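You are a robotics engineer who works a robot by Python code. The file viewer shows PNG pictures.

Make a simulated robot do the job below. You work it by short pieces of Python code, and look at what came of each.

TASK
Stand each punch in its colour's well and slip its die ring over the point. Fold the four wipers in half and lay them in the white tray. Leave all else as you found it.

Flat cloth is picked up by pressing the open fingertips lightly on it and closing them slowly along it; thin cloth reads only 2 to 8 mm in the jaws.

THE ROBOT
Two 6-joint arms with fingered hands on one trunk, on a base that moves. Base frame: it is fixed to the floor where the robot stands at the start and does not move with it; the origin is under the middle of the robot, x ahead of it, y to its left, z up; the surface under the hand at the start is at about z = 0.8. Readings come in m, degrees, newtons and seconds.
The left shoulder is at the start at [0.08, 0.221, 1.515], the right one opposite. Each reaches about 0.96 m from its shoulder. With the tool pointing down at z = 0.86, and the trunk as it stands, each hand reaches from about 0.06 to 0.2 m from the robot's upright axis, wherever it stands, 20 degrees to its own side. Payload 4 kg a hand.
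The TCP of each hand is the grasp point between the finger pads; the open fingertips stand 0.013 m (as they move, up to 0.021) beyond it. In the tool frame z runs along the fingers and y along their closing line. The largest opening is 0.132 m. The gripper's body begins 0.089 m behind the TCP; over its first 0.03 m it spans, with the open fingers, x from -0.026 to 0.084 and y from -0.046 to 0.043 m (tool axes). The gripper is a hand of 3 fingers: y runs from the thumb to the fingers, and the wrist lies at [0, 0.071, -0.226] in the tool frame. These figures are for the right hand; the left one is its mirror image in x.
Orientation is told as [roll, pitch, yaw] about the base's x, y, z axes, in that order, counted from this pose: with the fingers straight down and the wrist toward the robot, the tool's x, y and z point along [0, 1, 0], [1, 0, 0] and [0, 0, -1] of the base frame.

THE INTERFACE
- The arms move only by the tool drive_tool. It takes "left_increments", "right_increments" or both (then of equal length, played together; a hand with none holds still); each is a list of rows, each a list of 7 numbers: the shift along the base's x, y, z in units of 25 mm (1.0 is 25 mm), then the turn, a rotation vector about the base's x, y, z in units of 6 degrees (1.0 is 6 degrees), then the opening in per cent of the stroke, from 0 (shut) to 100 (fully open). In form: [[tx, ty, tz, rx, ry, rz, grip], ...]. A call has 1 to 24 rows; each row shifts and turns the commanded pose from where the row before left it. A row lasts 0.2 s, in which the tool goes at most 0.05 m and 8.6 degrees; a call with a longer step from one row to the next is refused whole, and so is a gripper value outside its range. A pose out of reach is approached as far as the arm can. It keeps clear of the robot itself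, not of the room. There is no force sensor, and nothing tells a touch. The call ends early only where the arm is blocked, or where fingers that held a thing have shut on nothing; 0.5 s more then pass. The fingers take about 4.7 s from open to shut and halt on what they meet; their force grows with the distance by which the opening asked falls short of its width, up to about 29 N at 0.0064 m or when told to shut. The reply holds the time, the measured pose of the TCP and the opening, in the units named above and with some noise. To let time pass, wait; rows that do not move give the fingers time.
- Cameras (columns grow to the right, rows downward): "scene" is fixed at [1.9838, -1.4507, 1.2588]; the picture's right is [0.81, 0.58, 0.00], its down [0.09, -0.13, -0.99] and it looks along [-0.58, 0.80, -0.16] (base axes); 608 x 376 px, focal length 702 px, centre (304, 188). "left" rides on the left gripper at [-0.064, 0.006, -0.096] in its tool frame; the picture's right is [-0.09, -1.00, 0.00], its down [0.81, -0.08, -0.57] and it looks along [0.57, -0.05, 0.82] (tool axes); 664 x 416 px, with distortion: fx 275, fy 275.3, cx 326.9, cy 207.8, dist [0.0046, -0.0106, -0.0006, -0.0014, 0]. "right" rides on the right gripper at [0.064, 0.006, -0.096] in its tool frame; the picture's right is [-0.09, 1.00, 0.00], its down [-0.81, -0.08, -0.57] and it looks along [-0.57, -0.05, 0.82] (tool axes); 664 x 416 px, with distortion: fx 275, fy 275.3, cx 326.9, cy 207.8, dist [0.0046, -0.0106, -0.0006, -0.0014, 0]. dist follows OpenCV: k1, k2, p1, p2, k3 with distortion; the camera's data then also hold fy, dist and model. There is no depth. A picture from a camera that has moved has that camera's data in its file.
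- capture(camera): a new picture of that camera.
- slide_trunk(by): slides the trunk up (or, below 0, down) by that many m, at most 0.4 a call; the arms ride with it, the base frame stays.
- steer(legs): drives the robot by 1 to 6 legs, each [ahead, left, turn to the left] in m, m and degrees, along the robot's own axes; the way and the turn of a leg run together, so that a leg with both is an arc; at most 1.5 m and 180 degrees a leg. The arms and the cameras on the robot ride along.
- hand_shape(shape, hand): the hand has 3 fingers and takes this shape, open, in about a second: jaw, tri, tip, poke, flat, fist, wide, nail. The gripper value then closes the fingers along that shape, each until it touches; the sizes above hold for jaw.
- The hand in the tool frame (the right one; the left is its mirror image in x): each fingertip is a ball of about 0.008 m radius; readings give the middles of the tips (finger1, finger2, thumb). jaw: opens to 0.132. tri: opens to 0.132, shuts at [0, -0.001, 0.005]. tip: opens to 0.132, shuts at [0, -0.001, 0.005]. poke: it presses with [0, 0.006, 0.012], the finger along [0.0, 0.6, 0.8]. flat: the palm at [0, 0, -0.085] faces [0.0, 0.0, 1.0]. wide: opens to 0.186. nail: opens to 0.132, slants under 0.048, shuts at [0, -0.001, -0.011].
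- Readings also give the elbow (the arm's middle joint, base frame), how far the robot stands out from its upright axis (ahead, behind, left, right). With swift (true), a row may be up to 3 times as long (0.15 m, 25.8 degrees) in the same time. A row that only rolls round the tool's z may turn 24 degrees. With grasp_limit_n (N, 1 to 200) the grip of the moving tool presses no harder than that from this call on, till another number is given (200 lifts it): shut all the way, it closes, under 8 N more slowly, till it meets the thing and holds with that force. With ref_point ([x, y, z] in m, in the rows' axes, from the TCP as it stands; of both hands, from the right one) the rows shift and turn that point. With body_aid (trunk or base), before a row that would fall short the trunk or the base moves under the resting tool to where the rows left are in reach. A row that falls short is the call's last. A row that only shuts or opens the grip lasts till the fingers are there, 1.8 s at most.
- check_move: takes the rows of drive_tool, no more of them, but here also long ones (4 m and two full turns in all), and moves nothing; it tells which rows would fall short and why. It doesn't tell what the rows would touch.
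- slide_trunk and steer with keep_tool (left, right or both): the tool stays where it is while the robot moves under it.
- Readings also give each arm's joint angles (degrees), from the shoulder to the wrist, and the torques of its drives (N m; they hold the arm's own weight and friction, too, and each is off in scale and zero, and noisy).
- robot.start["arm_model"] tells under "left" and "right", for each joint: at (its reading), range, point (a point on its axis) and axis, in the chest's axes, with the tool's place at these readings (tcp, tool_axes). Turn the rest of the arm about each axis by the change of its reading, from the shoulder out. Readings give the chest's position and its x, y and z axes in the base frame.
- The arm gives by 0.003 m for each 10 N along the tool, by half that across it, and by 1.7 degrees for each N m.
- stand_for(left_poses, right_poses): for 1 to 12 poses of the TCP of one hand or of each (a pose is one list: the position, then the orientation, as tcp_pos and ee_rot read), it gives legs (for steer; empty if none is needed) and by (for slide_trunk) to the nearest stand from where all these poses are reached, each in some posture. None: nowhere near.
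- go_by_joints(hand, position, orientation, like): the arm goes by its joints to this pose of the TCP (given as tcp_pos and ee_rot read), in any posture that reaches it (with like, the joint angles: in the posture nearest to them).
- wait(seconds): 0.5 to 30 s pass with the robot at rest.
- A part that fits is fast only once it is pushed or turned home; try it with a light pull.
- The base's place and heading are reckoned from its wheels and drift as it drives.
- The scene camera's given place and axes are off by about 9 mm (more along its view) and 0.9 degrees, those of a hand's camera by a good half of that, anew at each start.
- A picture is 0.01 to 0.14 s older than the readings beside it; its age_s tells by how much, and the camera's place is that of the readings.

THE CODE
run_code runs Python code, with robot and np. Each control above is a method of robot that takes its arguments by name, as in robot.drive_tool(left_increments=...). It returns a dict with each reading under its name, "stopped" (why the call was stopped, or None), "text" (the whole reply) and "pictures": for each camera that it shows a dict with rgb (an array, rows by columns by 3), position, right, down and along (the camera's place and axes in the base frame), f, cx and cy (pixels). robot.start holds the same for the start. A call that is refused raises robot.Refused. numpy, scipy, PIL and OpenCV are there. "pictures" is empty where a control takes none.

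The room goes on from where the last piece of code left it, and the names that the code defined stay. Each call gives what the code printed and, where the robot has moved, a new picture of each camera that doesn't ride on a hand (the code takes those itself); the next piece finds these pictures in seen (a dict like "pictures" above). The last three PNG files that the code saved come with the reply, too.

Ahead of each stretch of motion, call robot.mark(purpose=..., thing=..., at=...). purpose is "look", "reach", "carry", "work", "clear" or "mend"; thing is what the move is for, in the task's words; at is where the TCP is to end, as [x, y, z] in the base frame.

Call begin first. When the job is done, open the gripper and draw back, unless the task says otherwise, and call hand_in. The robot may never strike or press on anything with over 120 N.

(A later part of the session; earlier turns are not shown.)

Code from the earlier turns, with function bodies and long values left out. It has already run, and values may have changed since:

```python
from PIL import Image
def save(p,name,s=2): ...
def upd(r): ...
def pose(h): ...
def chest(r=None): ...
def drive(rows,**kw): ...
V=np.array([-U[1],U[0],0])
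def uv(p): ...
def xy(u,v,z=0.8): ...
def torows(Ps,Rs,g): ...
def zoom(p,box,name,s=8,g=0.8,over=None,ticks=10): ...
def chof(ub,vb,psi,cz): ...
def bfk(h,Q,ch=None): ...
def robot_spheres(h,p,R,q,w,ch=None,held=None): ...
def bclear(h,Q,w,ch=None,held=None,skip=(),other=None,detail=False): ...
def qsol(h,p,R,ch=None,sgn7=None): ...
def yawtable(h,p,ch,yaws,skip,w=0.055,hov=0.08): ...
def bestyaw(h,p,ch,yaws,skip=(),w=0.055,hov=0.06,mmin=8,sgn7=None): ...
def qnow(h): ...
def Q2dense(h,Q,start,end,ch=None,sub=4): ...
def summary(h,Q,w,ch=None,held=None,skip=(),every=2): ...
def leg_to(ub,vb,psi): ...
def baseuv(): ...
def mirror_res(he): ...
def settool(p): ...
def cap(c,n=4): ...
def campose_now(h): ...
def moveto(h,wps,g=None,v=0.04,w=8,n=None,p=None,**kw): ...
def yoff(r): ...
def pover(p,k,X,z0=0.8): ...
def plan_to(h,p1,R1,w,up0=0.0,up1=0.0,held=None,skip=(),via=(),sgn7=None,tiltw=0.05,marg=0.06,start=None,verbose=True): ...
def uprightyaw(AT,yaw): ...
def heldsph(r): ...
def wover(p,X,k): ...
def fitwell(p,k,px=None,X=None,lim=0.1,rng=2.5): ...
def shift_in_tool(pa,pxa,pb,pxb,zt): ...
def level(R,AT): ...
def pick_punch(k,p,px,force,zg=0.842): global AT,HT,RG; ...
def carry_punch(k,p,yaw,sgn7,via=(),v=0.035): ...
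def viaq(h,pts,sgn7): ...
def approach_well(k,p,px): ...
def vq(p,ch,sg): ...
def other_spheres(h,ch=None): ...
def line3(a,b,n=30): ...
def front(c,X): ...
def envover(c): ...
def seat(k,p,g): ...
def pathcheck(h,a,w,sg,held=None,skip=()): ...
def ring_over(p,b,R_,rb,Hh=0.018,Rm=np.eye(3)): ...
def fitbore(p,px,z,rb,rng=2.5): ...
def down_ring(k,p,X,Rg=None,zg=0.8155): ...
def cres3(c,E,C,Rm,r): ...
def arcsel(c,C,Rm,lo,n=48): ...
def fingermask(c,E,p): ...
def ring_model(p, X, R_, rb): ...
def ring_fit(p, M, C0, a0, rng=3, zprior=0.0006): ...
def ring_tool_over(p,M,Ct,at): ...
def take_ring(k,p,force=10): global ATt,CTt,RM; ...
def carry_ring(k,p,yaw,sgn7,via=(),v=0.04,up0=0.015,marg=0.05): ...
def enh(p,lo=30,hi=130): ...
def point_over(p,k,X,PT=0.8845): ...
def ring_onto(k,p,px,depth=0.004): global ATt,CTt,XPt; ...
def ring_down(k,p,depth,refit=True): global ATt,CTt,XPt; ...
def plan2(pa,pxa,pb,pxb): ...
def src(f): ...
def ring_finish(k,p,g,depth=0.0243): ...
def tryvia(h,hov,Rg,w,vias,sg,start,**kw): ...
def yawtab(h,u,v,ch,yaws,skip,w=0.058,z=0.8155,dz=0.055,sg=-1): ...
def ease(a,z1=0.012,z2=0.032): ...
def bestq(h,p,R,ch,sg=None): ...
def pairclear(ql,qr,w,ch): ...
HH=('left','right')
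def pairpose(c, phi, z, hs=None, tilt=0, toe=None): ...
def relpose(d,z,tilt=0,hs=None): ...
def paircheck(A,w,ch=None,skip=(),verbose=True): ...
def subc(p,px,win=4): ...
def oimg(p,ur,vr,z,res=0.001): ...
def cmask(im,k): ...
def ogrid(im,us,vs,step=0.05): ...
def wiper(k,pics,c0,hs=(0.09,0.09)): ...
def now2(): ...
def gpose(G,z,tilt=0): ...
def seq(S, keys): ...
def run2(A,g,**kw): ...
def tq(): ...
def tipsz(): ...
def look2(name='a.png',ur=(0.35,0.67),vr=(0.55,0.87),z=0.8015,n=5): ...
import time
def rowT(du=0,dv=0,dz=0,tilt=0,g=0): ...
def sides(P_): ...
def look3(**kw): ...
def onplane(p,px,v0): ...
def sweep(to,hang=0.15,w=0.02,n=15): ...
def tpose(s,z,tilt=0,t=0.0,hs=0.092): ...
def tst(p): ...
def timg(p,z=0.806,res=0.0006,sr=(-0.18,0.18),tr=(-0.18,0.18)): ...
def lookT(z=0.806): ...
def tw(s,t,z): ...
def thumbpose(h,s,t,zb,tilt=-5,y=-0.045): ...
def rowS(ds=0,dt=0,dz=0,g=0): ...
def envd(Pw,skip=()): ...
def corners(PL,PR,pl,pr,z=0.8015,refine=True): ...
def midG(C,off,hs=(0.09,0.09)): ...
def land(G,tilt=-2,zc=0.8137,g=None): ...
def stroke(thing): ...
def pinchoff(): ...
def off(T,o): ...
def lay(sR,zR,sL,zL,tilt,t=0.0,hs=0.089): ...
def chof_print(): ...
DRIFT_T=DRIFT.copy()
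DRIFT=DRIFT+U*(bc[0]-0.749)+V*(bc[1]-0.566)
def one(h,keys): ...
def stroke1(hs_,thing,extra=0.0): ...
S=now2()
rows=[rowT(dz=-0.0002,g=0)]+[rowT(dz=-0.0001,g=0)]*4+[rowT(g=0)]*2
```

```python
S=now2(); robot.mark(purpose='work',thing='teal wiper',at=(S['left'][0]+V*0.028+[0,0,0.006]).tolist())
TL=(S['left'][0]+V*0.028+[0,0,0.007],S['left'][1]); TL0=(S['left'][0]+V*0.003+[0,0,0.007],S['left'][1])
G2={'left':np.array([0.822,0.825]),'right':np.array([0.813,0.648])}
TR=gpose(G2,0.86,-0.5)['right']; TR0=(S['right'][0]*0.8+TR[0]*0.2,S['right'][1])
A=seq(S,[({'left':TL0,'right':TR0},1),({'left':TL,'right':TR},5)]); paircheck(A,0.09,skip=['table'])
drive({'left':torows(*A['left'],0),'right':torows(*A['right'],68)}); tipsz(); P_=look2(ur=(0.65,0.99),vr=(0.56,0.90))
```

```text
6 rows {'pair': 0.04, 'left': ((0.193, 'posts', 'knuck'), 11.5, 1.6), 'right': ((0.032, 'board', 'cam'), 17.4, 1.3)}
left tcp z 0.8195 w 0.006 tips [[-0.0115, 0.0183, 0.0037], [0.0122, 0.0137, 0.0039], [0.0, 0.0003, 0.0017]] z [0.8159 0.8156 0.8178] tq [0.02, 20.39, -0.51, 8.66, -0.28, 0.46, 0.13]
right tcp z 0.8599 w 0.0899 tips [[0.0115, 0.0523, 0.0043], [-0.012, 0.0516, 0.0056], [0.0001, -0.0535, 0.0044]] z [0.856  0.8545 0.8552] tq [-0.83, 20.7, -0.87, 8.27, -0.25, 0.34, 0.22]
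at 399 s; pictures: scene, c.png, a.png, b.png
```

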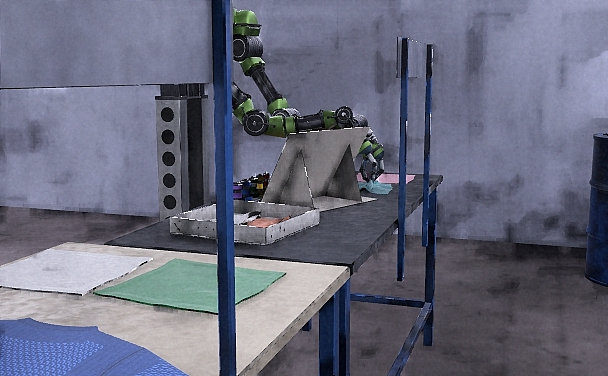

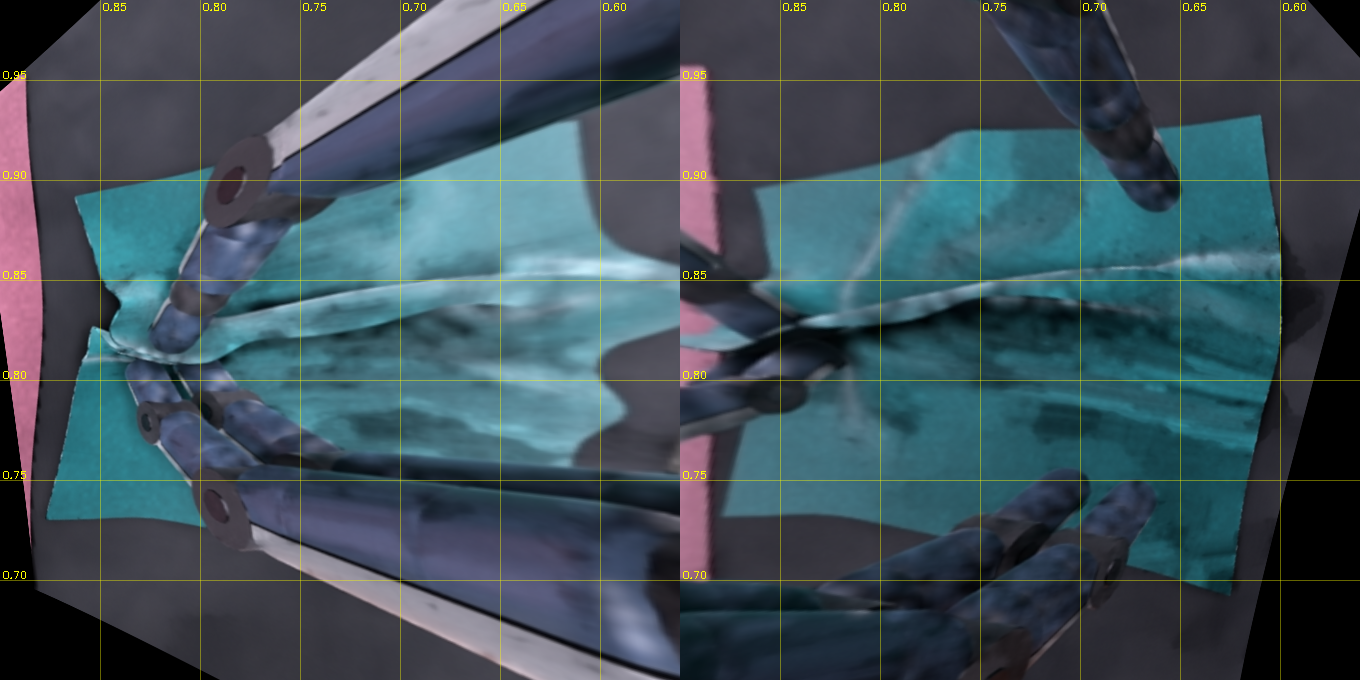

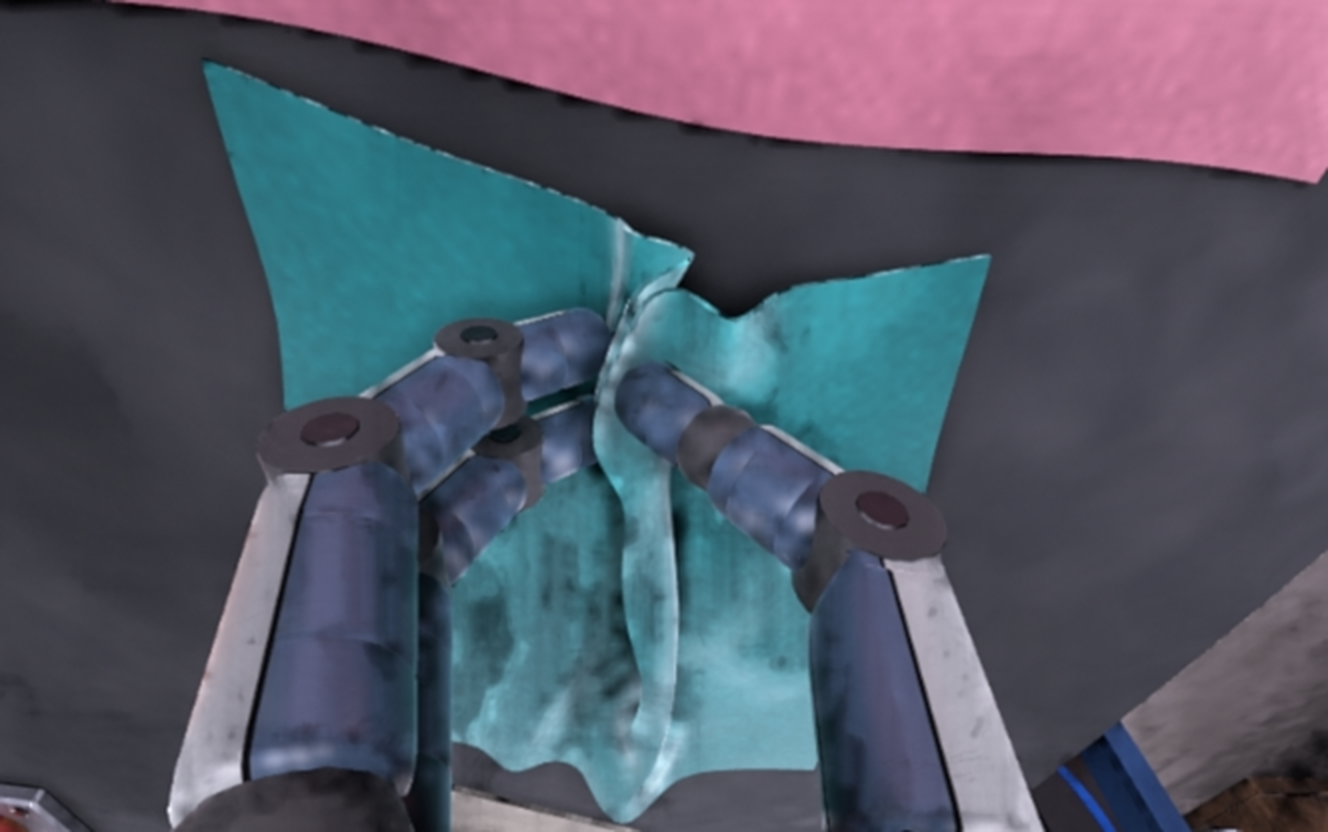

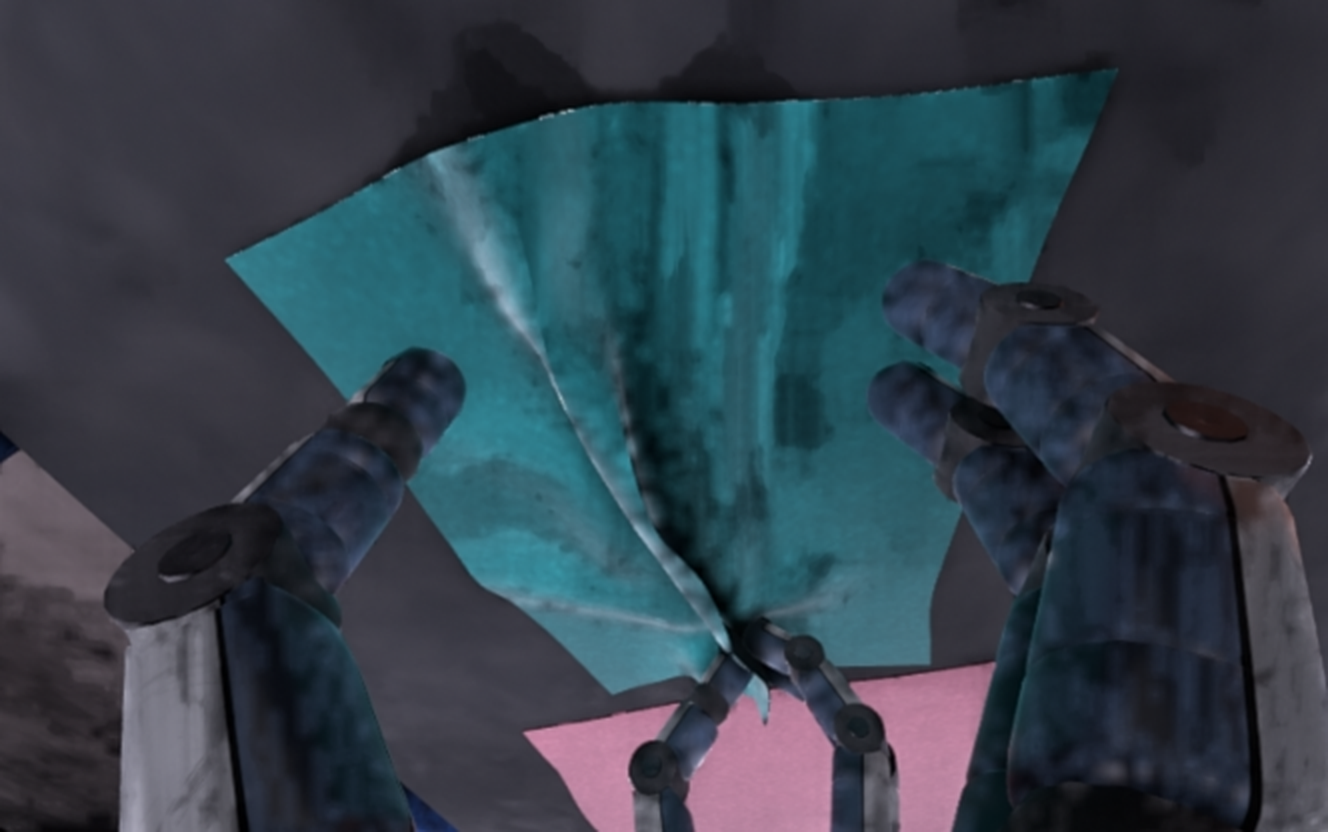

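```python
G2={'left':np.array([0.822,0.825]),'right':np.array([0.8135,0.648])}
A=one('right',[(gpose(G2,0.835,-0.4),1),(gpose(G2,0.821,-0.4),1),(gpose(G2,0.8160,-0.4),1),(gpose(G2,0.8128,-0.4),1)]); paircheck(A,0.095,skip=['table'])
robot.mark(purpose='reach',thing='teal wiper',at=A['right'][0][-1].tolist())
drive({'right':torows(*A['right'],72)}); tipsz(); P_=look2(ur=(0.65,0.99),vr=(0.56,0.90))
```

```text
4 rows {'pair': 0.045, 'left': ((0.211, 'posts', 'knuck'), 11.5, 0.0), 'right': ((0.02, 'board', 'cam'), 19.9, 4.1)}
left tcp z 0.8196 w 0.006 tips [[-0.0115, 0.0183, 0.0037], [0.0122, 0.0137, 0.0039], [0.0, 0.0003, 0.0017]] z [0.816  0.8157 0.8179] tq [0.0, 20.43, -0.66, 8.6, -0.25, 0.47, 0.05]
right tcp z 0.8144 w 0.0955 tips [[0.0118, 0.0552, 0.0053], [-0.0124, 0.0546, 0.0051], [0.0, -0.0555, 0.005]] z [0.8096 0.8098 0.8089] tq [-0.9, 19.09, -0.92, 7.31, -0.32, 0.23, 0.21]
at 400 s; pictures: scene, c.png, a.png, b.png
```

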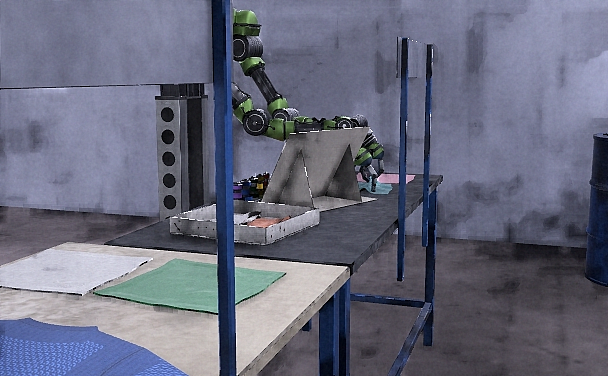

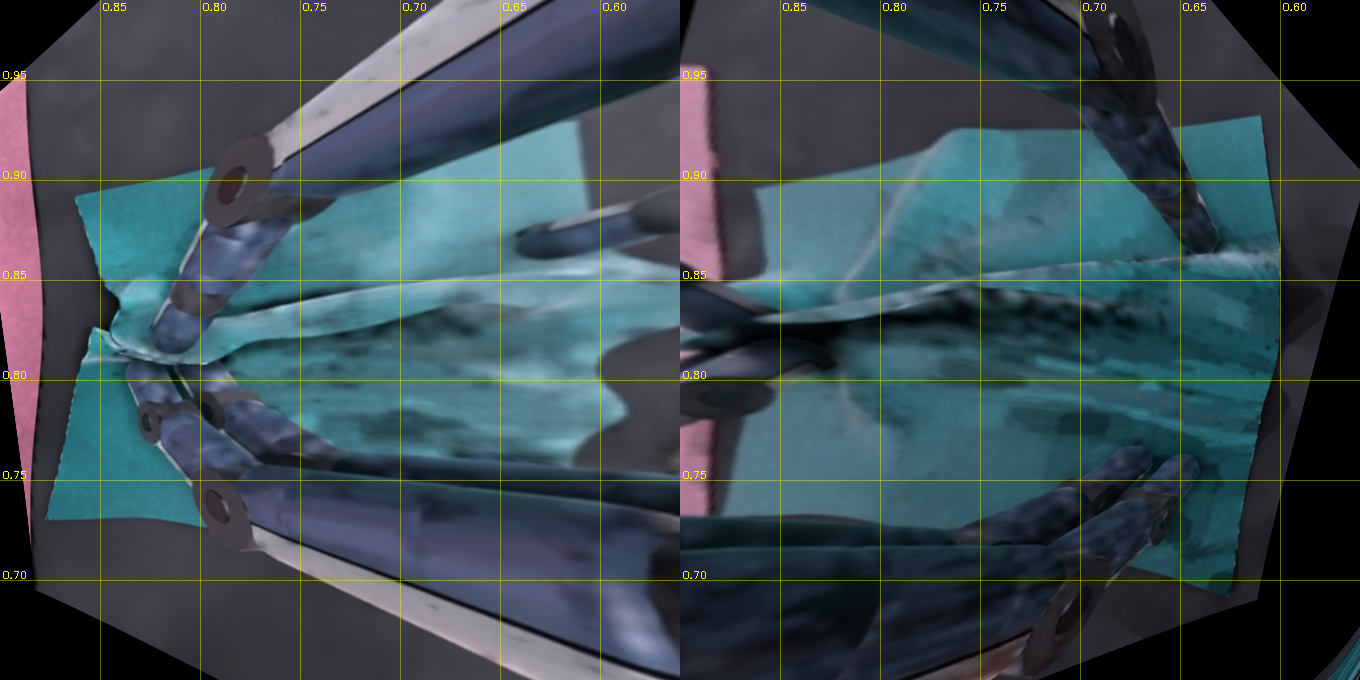

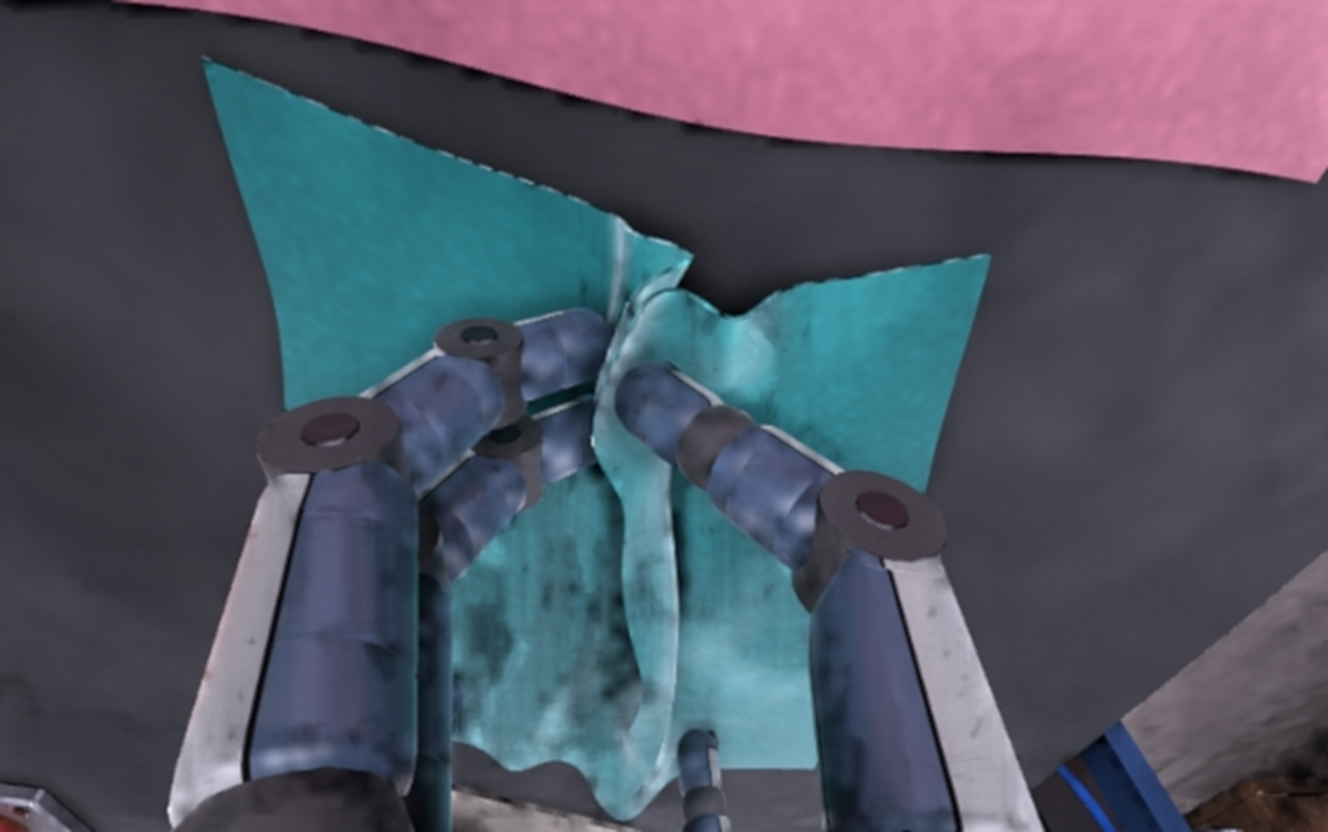

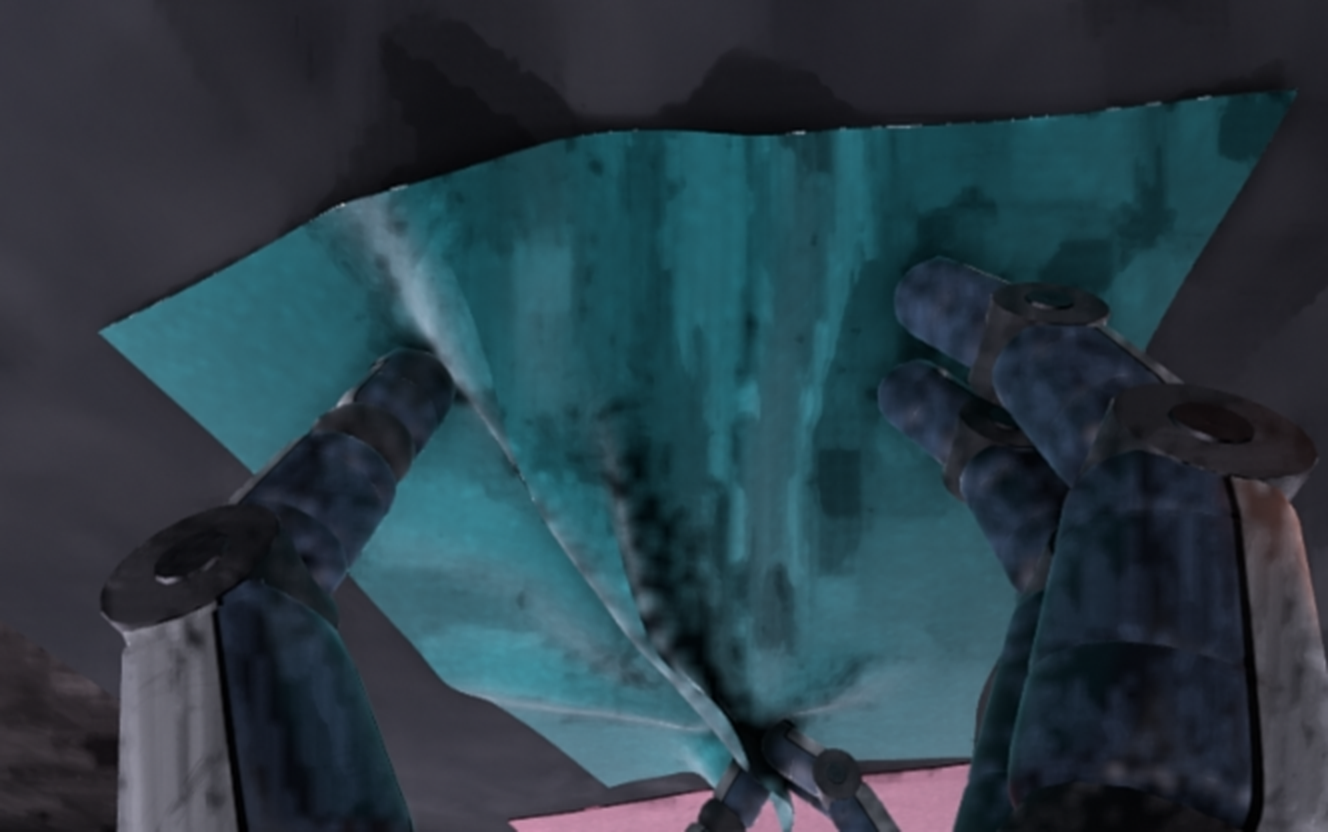

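```python
robot.mark(purpose='work',thing='teal wiper',at=pose('right')[0].tolist())
rows=[rowT(dz=-0.0002,g=0)]+[rowT(dz=-0.0001,g=0)]*4+[rowT(g=0)]*2
r=drive({'right':list(rows)},grasp_limit_n=20); time.sleep(0.5); tipsz(); P_=look2(ur=(0.65,0.99),vr=(0.56,0.90))
```

```text
left tcp z 0.8197 w 0.006 tips [[-0.0115, 0.0183, 0.0037], [0.0122, 0.0137, 0.0039], [0.0, 0.0003, 0.0017]] z [0.8161 0.8158 0.818 ] tq [-0.12, 20.55, -0.45, 8.6, -0.27, 0.51, 0.06]
right tcp z 0.8137 w 0.012 tips [[0.0117, 0.0251, 0.0048], [-0.0124, 0.0266, 0.0038], [-0.0001, 0.0113, -0.0033]] z [0.8092 0.8103 0.8172] tq [-0.57, 19.23, -0.35, 6.3, -0.35, 0.69, 0.27]
at 406 s; pictures: scene, c.png, a.png, b.png
```

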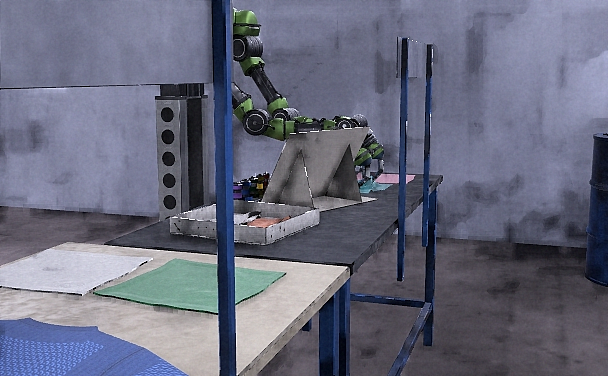

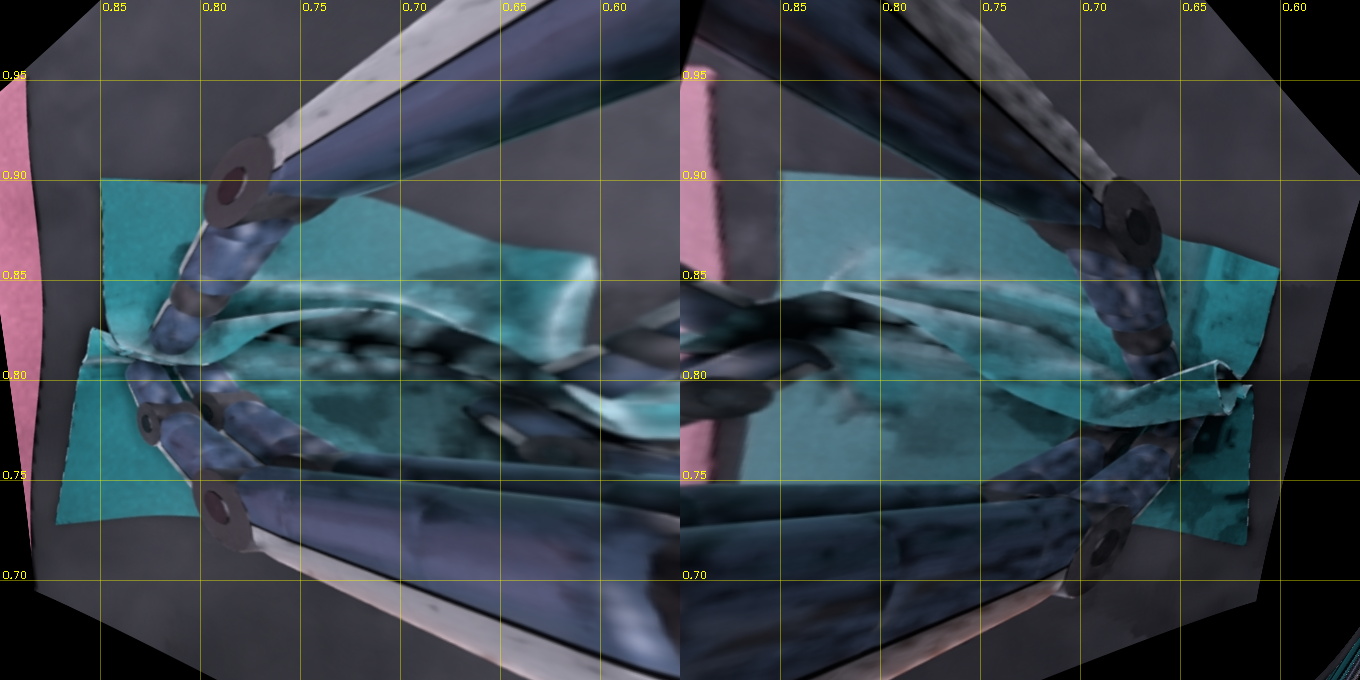

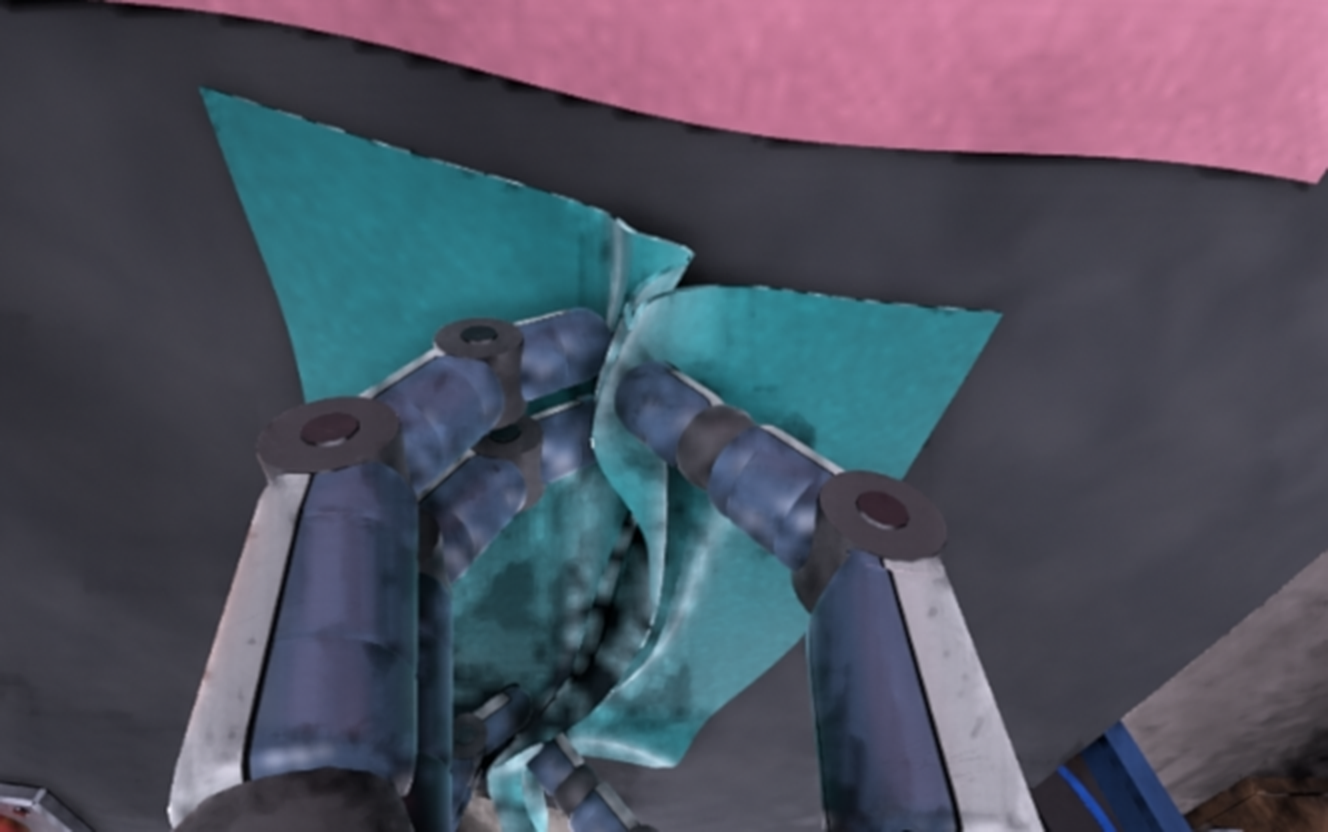

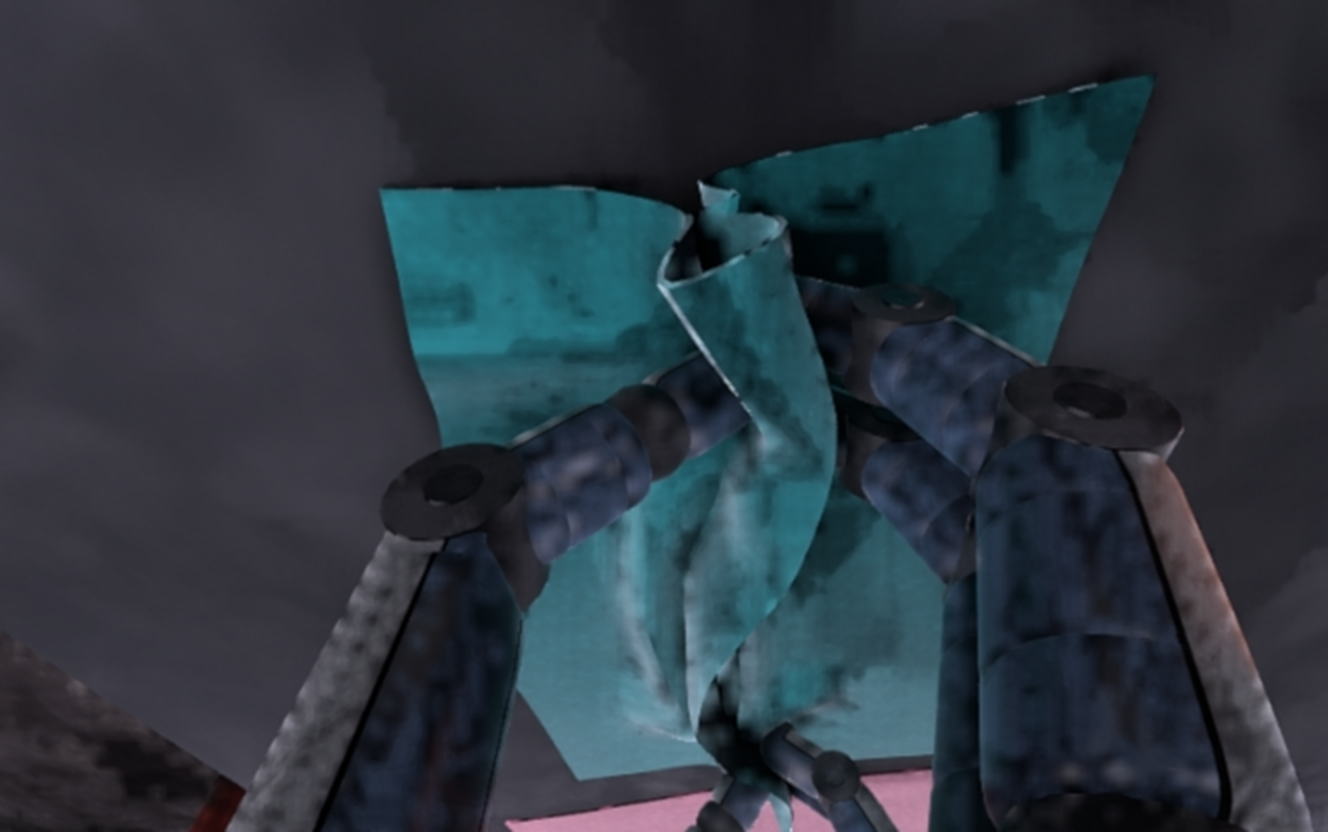

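```python
PO=pinchoff(); print(PO)
S=now2(); pin={h:uv(S[h][0]+S[h][1]@PO[h]-DRIFT) for h in HH}; print(pin)
G={'left':pin['left'][:2],'right':pin['right'][:2]}
hs=np.linalg.norm(G['left']-G['right'])/2; print(hs)
G1={h:G[h]+[0,0.002] for h in HH}; G2={'left':G['left']+[-0.03,0.008],'right':G['right']+[-0.022,0.008]}
T1=off(gpose(G1,0.845,0),PO); T2=off(gpose(G2,0.935,2),PO); T3=off(relpose(0.445,1.025,10,hs=hs+0.001),PO)
Tm=off(relpose(0.58,0.99,6,hs=hs+0.001),PO)
A=seq(S,[(T1,3),(T2,4),(Tm,3),(T3,5)]); paircheck(A,0.02,skip=['table'])
print([uv(T3[h][0]-DRIFT) for h in HH])
```

```text
{'left': array([0.    , 0.0082, 0.    ]), 'right': array([0.    , 0.0186, 0.    ])}
{'left': array([0.8133, 0.8241, 0.8195]), 'right': array([0.7947, 0.6514, 0.8142])}
0.08684858440245834
15 rows {'pair': 0.044, 'left': ((0.153, 'column', 'elbow'), 8.0, 8.0), 'right': ((0.02, 'board', 'cam'), 10.2, 10.0)}
[array([0.5739, 0.8033, 1.0264]), array([0.5756, 0.6241, 1.0282])]
at 406 s; pictures: none, as the robot has not moved
```

```python
robot.mark(purpose='carry',thing='teal wiper',at=T3['right'][0].tolist())
run2(A,0); tipsz(); P_=[cap(h,4) for h in HH]; save(P_[0],'a.png'); save(P_[1],'b.png'); PTe=P_
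print(sweep((0.067,-0.007,-9),0.105))
```

```text
left tcp z 1.0265 w 0.006 tips [[-0.0126, 0.0168, 0.0037], [0.0122, 0.0137, 0.0039], [0.0, 0.0003, 0.0017]] z [1.0197 1.0205 1.0248] tq [0.04, 9.71, -0.73, 7.62, -0.33, 0.46, 0.04]
right tcp z 1.0262 w 0.0113 tips [[0.0121, 0.0244, 0.0033], [-0.0124, 0.0261, 0.0039], [-0.0001, 0.0094, -0.0024]] z [1.0184 1.018  1.0269] tq [-0.82, 9.91, -0.35, 6.09, -0.34, 0.51, 0.17]
[(0.124, 'table', 'cloth'), (0.091, 'p_red', 'cloth'), (0.08, 'p_red', 'cloth'), (0.075, 'p_yellow', 'cloth'), (0.072, 'p_green', 'cloth'), (0.067, 'p_blue', 'cloth'), (0.064, 'p_blue', 'cloth'), (0.057, 'p_purple', 'cloth'), (0.056, 'p_purple', 'cloth'), (0.055, 'p_purple', 'cloth'), (0.055, 'p_purple', 'cloth'), (0.055, 'p_purple', 'cloth'), (0.061, 'p_purple', 'cloth'), (0.076, 'tray', 'cloth'), (0.076, 'tray', 'cloth')]
at 411 s; pictures: scene, a.png, b.png
```

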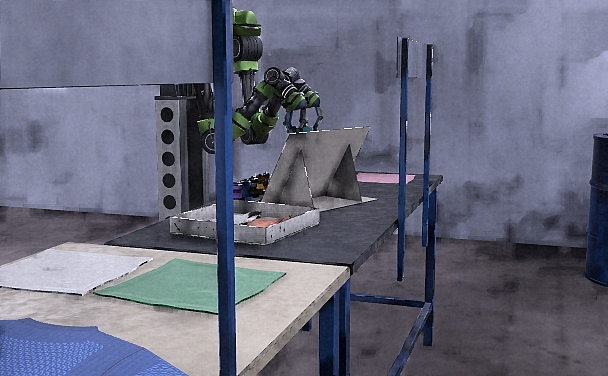

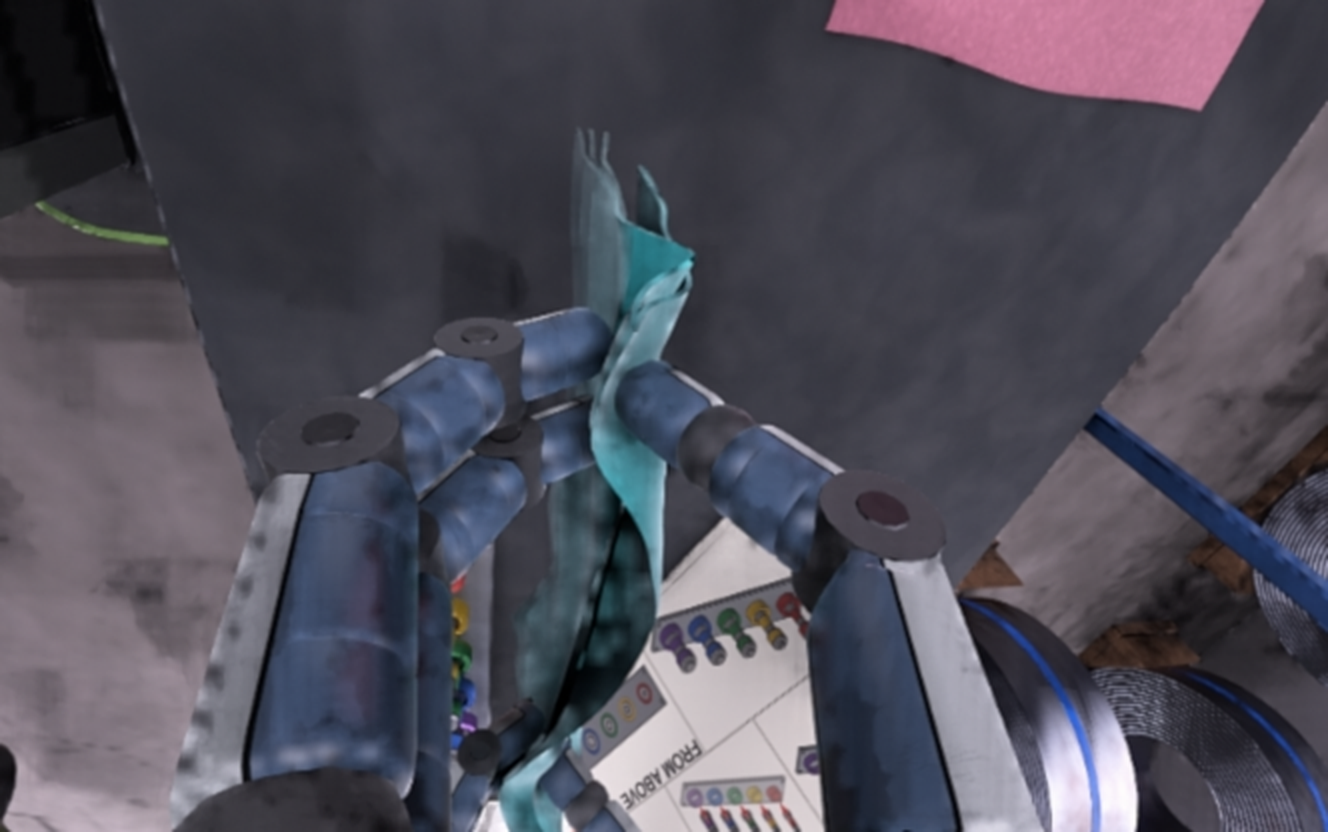

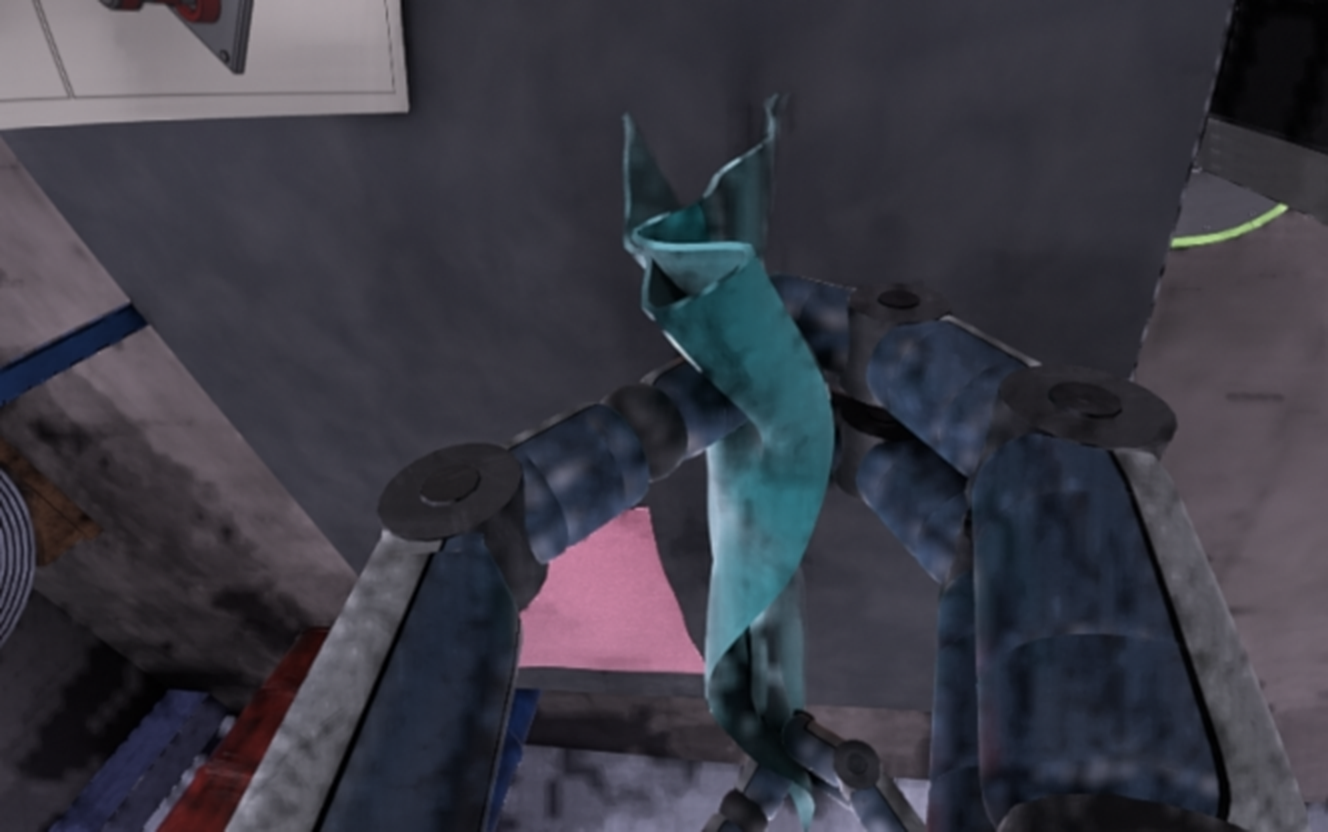

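```python
DRIFT_W=DRIFT.copy(); DRIFT=DRIFT_T.copy()
to=(0.067,-0.007,-9); ch=chof(*to,chest()[0][2])
for s_,z_,tl in ((0.19,0.93,12),(0.19,0.90,12),(0.12,0.875,20),(0.05,0.84,28),(0.0,0.86,28)):
    try:
        T_=lay(s_,z_,s_,z_,tl,hs=0.087); Q,_=paircheck({h:([T_[h][0]],[T_[h][1]]) for h in HH},0.012,ch); print(Q['left'].round(0),Q['right'].round(0))
    except AssertionError as e: print(s_,z_,tl,e)
print(min(sweep(to,0.105)))
```

```text
0 rows {'pair': 0.045, 'left': ((0.071, 'tray', 'tip'), 17.5, 0), 'right': ((0.077, 'tray', 'tip'), 18.3, 0)}
[[ -13.   42.    0.   59.  -19.  -51. -154.]] [[ -13.   44.    0.   55.  -19.  -50. -154.]]
0 rows {'pair': 0.045, 'left': ((0.044, 'tray', 'tip'), 19.7, 0), 'right': ((0.051, 'tray', 'tip'), 20.6, 0)}
[[ -13.   42.    0.   54.  -20.  -47. -152.]] [[ -13.   44.    0.   50.  -21.  -46. -151.]]
0 rows {'pair': 0.045, 'left': ((0.025, 'tray', 'tip'), 23.6, 0), 'right': ((0.026, 'tray', 'tip'), 24.0, 0)}
[[ -15.   23.    0.   78.  -25.  -45. -148.]] [[ -15.   25.    0.   76.  -26.  -45. -148.]]
0 rows {'pair': 0.045, 'left': ((0.025, 'table', 'tip'), 35.7, 0), 'right': ((0.03, 'table', 'tip'), 35.6, 0)}
[[ -19.    8.    0.   90.  -37.  -38. -136.]] [[ -19.   10.    0.   89.  -37.  -38. -136.]]
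0 rows {'pair': 0.045, 'left': ((0.045, 'table', 'tip'), 34.2, 0), 'right': ((0.049, 'tray', 'tip'), 33.9, 0)}
[[ -21.    1.    0.  101.  -36.  -43. -138.]] [[ -21.    3.    0.  101.  -36.  -43. -138.]]
(0.056, 'p_purple', 'cloth')
at 411 s; pictures: none, as the robot has not moved
```

```python
robot.mark(purpose='carry',thing='teal wiper',at=tw(0.05,-0.087,0.84).tolist())
r=upd(robot.steer(legs=[leg_to(*to)])); print(r['stopped'],baseuv()); tipsz()
P_=lookT(0.849); sc=cap('scene',8); zoom(sc,(150,100,310,250),'b.png',6); Image.open('c.png').save('d.png')
```

```text
None (array([ 0.0683, -0.0144]), -8.9)
left tcp z 1.0266 w 0.006 tips [[-0.0126, 0.0168, 0.0037], [0.0122, 0.0137, 0.0039], [0.0, 0.0003, 0.0017]] z [1.0198 1.0207 1.0249] tq [0.08, 10.16, -0.42, 6.66, -0.21, 0.61, 0.13]
right tcp z 1.0269 w 0.011 tips [[0.0121, 0.0244, 0.0033], [-0.0124, 0.0261, 0.0039], [-0.0001, 0.0094, -0.0024]] z [1.0191 1.0187 1.0276] tq [-0.78, 9.38, -0.39, 5.96, -0.47, 0.58, 0.13]
[array([-0.1457,  0.076 ,  1.0265]), array([-0.1348, -0.1033,  1.027 ])]
at 416 s; pictures: scene, a.png, b.png, d.png
```

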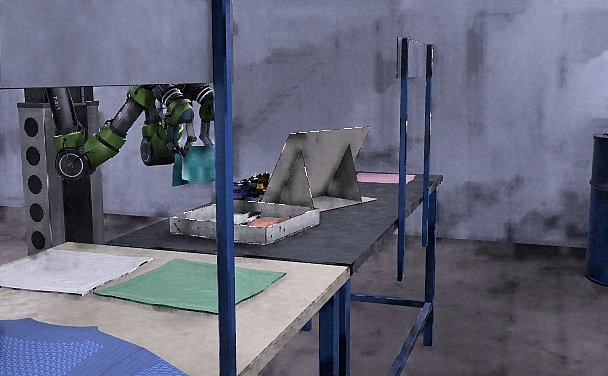

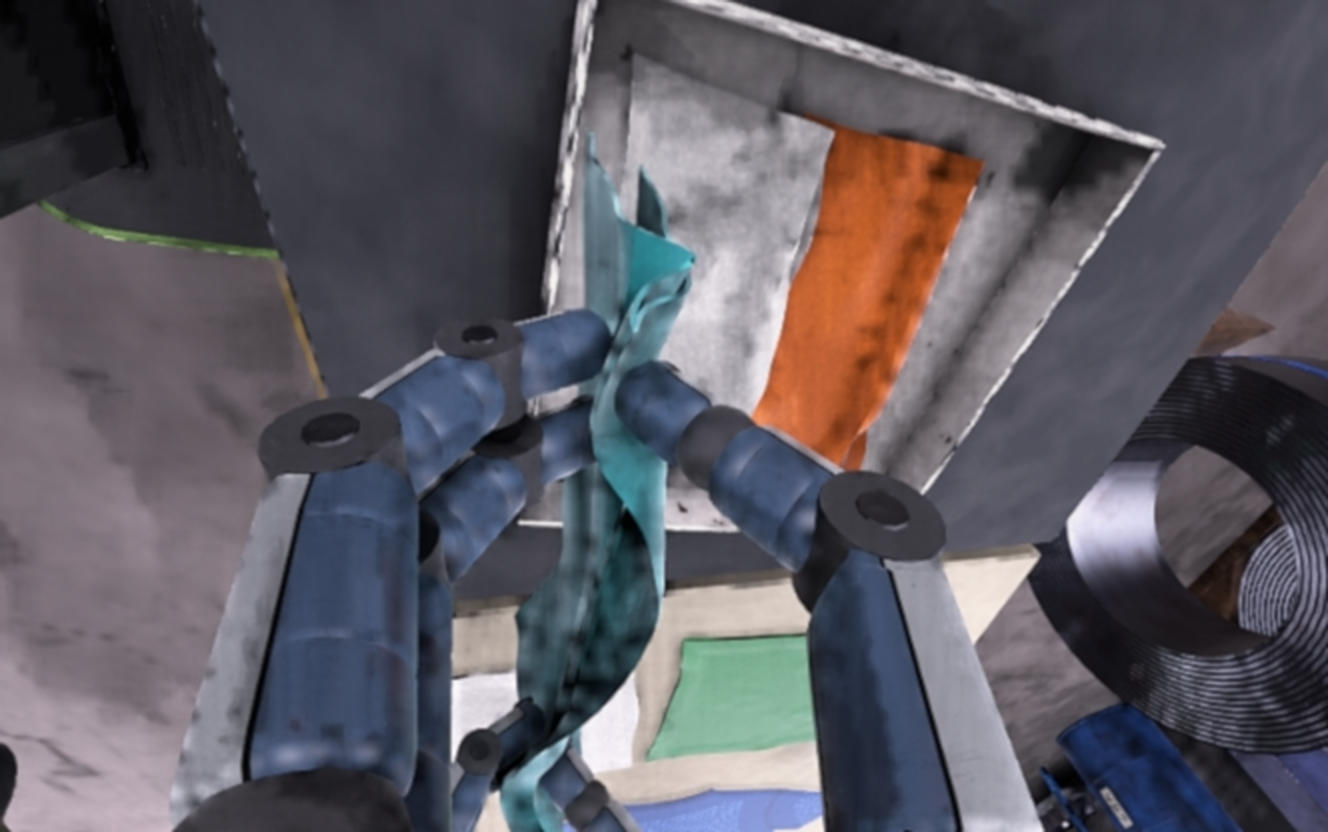

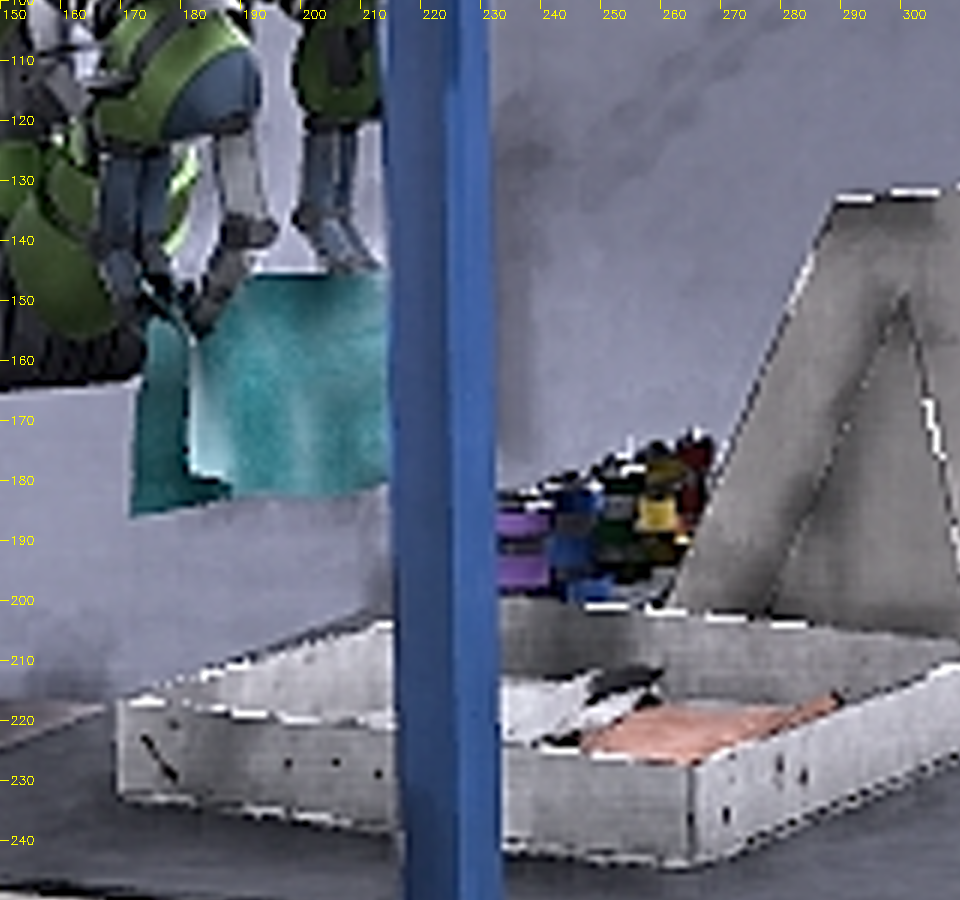

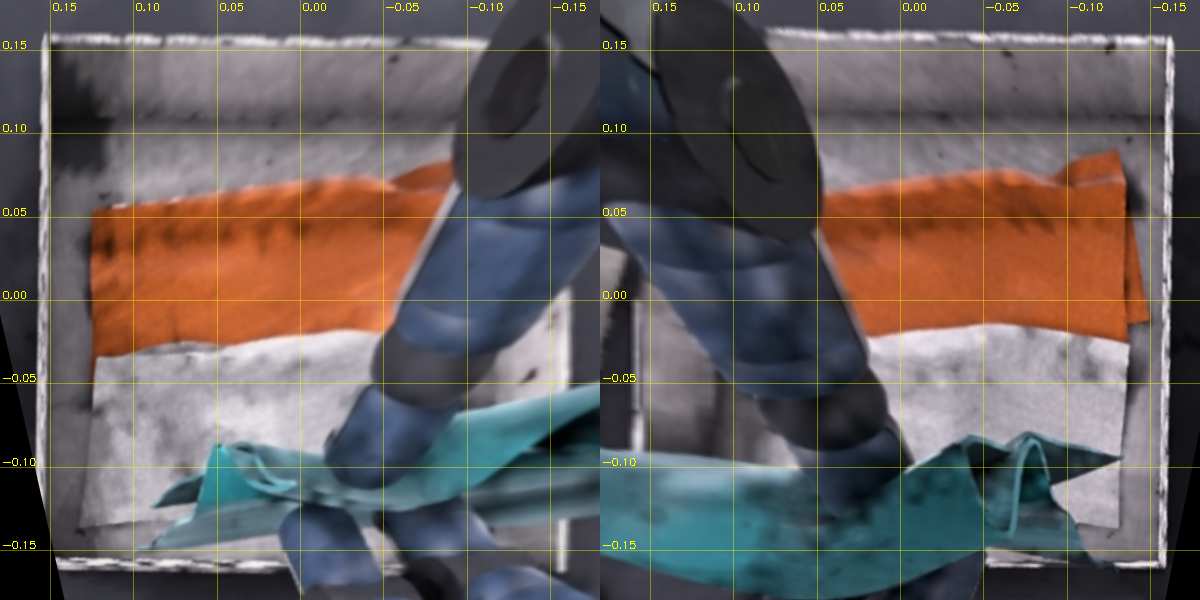

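```python
DRIFT=DRIFT+(tw(-0.001,-0.003,0)-tw(0,0,0))
PO=pinchoff(); kw=dict(t=0.004,hs=0.0878)
def l2(s,z,tl,dl=0.0): return lay(s,z,s+dl*0,z+dl,tl,**kw)
K1=[(l2(0.02,0.995,10),5),(l2(0.15,0.965,10),4),(l2(0.187,0.95,10),2),(l2(0.192,0.925,10),1),(l2(0.19,0.905,10,0.003),2)]
K2=[(l2(0.165,0.893,14,0.003),2),(l2(0.125,0.877,21,0.002),3),(l2(0.085,0.858,27),3),(l2(0.058,0.844,30),2),(l2(0.045,0.839,30),1)]
A=seq(now2(),K1+K2); Q,pcs=paircheck(A,0.012)
for h in HH: print(h,[bclear(h,Q[h][i:i+1],0.012,None,detail=True)[0] for i in range(0,len(Q[h]),2)])
```

```text
25 rows {'pair': 0.046, 'left': ((0.024, 'table', 'tip'), 9.1, 9.3), 'right': ((0.025, 'tray', 'tip'), 10.3, 9.7)}
left [(0.154, 'column', 'elbow'), (0.125, 'board', 'cam'), (0.076, 'board', 'cam'), (0.062, 'board', 'cam'), (0.086, 'board', 'cam'), (0.096, 'tray', 'tip'), (0.067, 'tray', 'tip'), (0.051, 'tray', 'tip'), (0.034, 'tray', 'tip'), (0.028, 'tray', 'tip'), (0.027, 'tray', 'tip'), (0.042, 'tray', 'tip'), (0.029, 'table', 'tip')]
right [(0.16, 'column', 'elbow'), (0.16, 'tray', 'tip'), (0.151, 'tray', 'tip'), (0.14, 'tray', 'tip'), (0.117, 'tray', 'tip'), (0.098, 'tray', 'tip'), (0.072, 'tray', 'tip'), (0.054, 'tray', 'tip'), (0.034, 'tray', 'tip'), (0.025, 'tray', 'tip'), (0.025, 'tray', 'tip'), (0.037, 'tray', 'tip'), (0.033, 'table', 'tip')]
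at 416 s; pictures: none, as the robot has not moved
```

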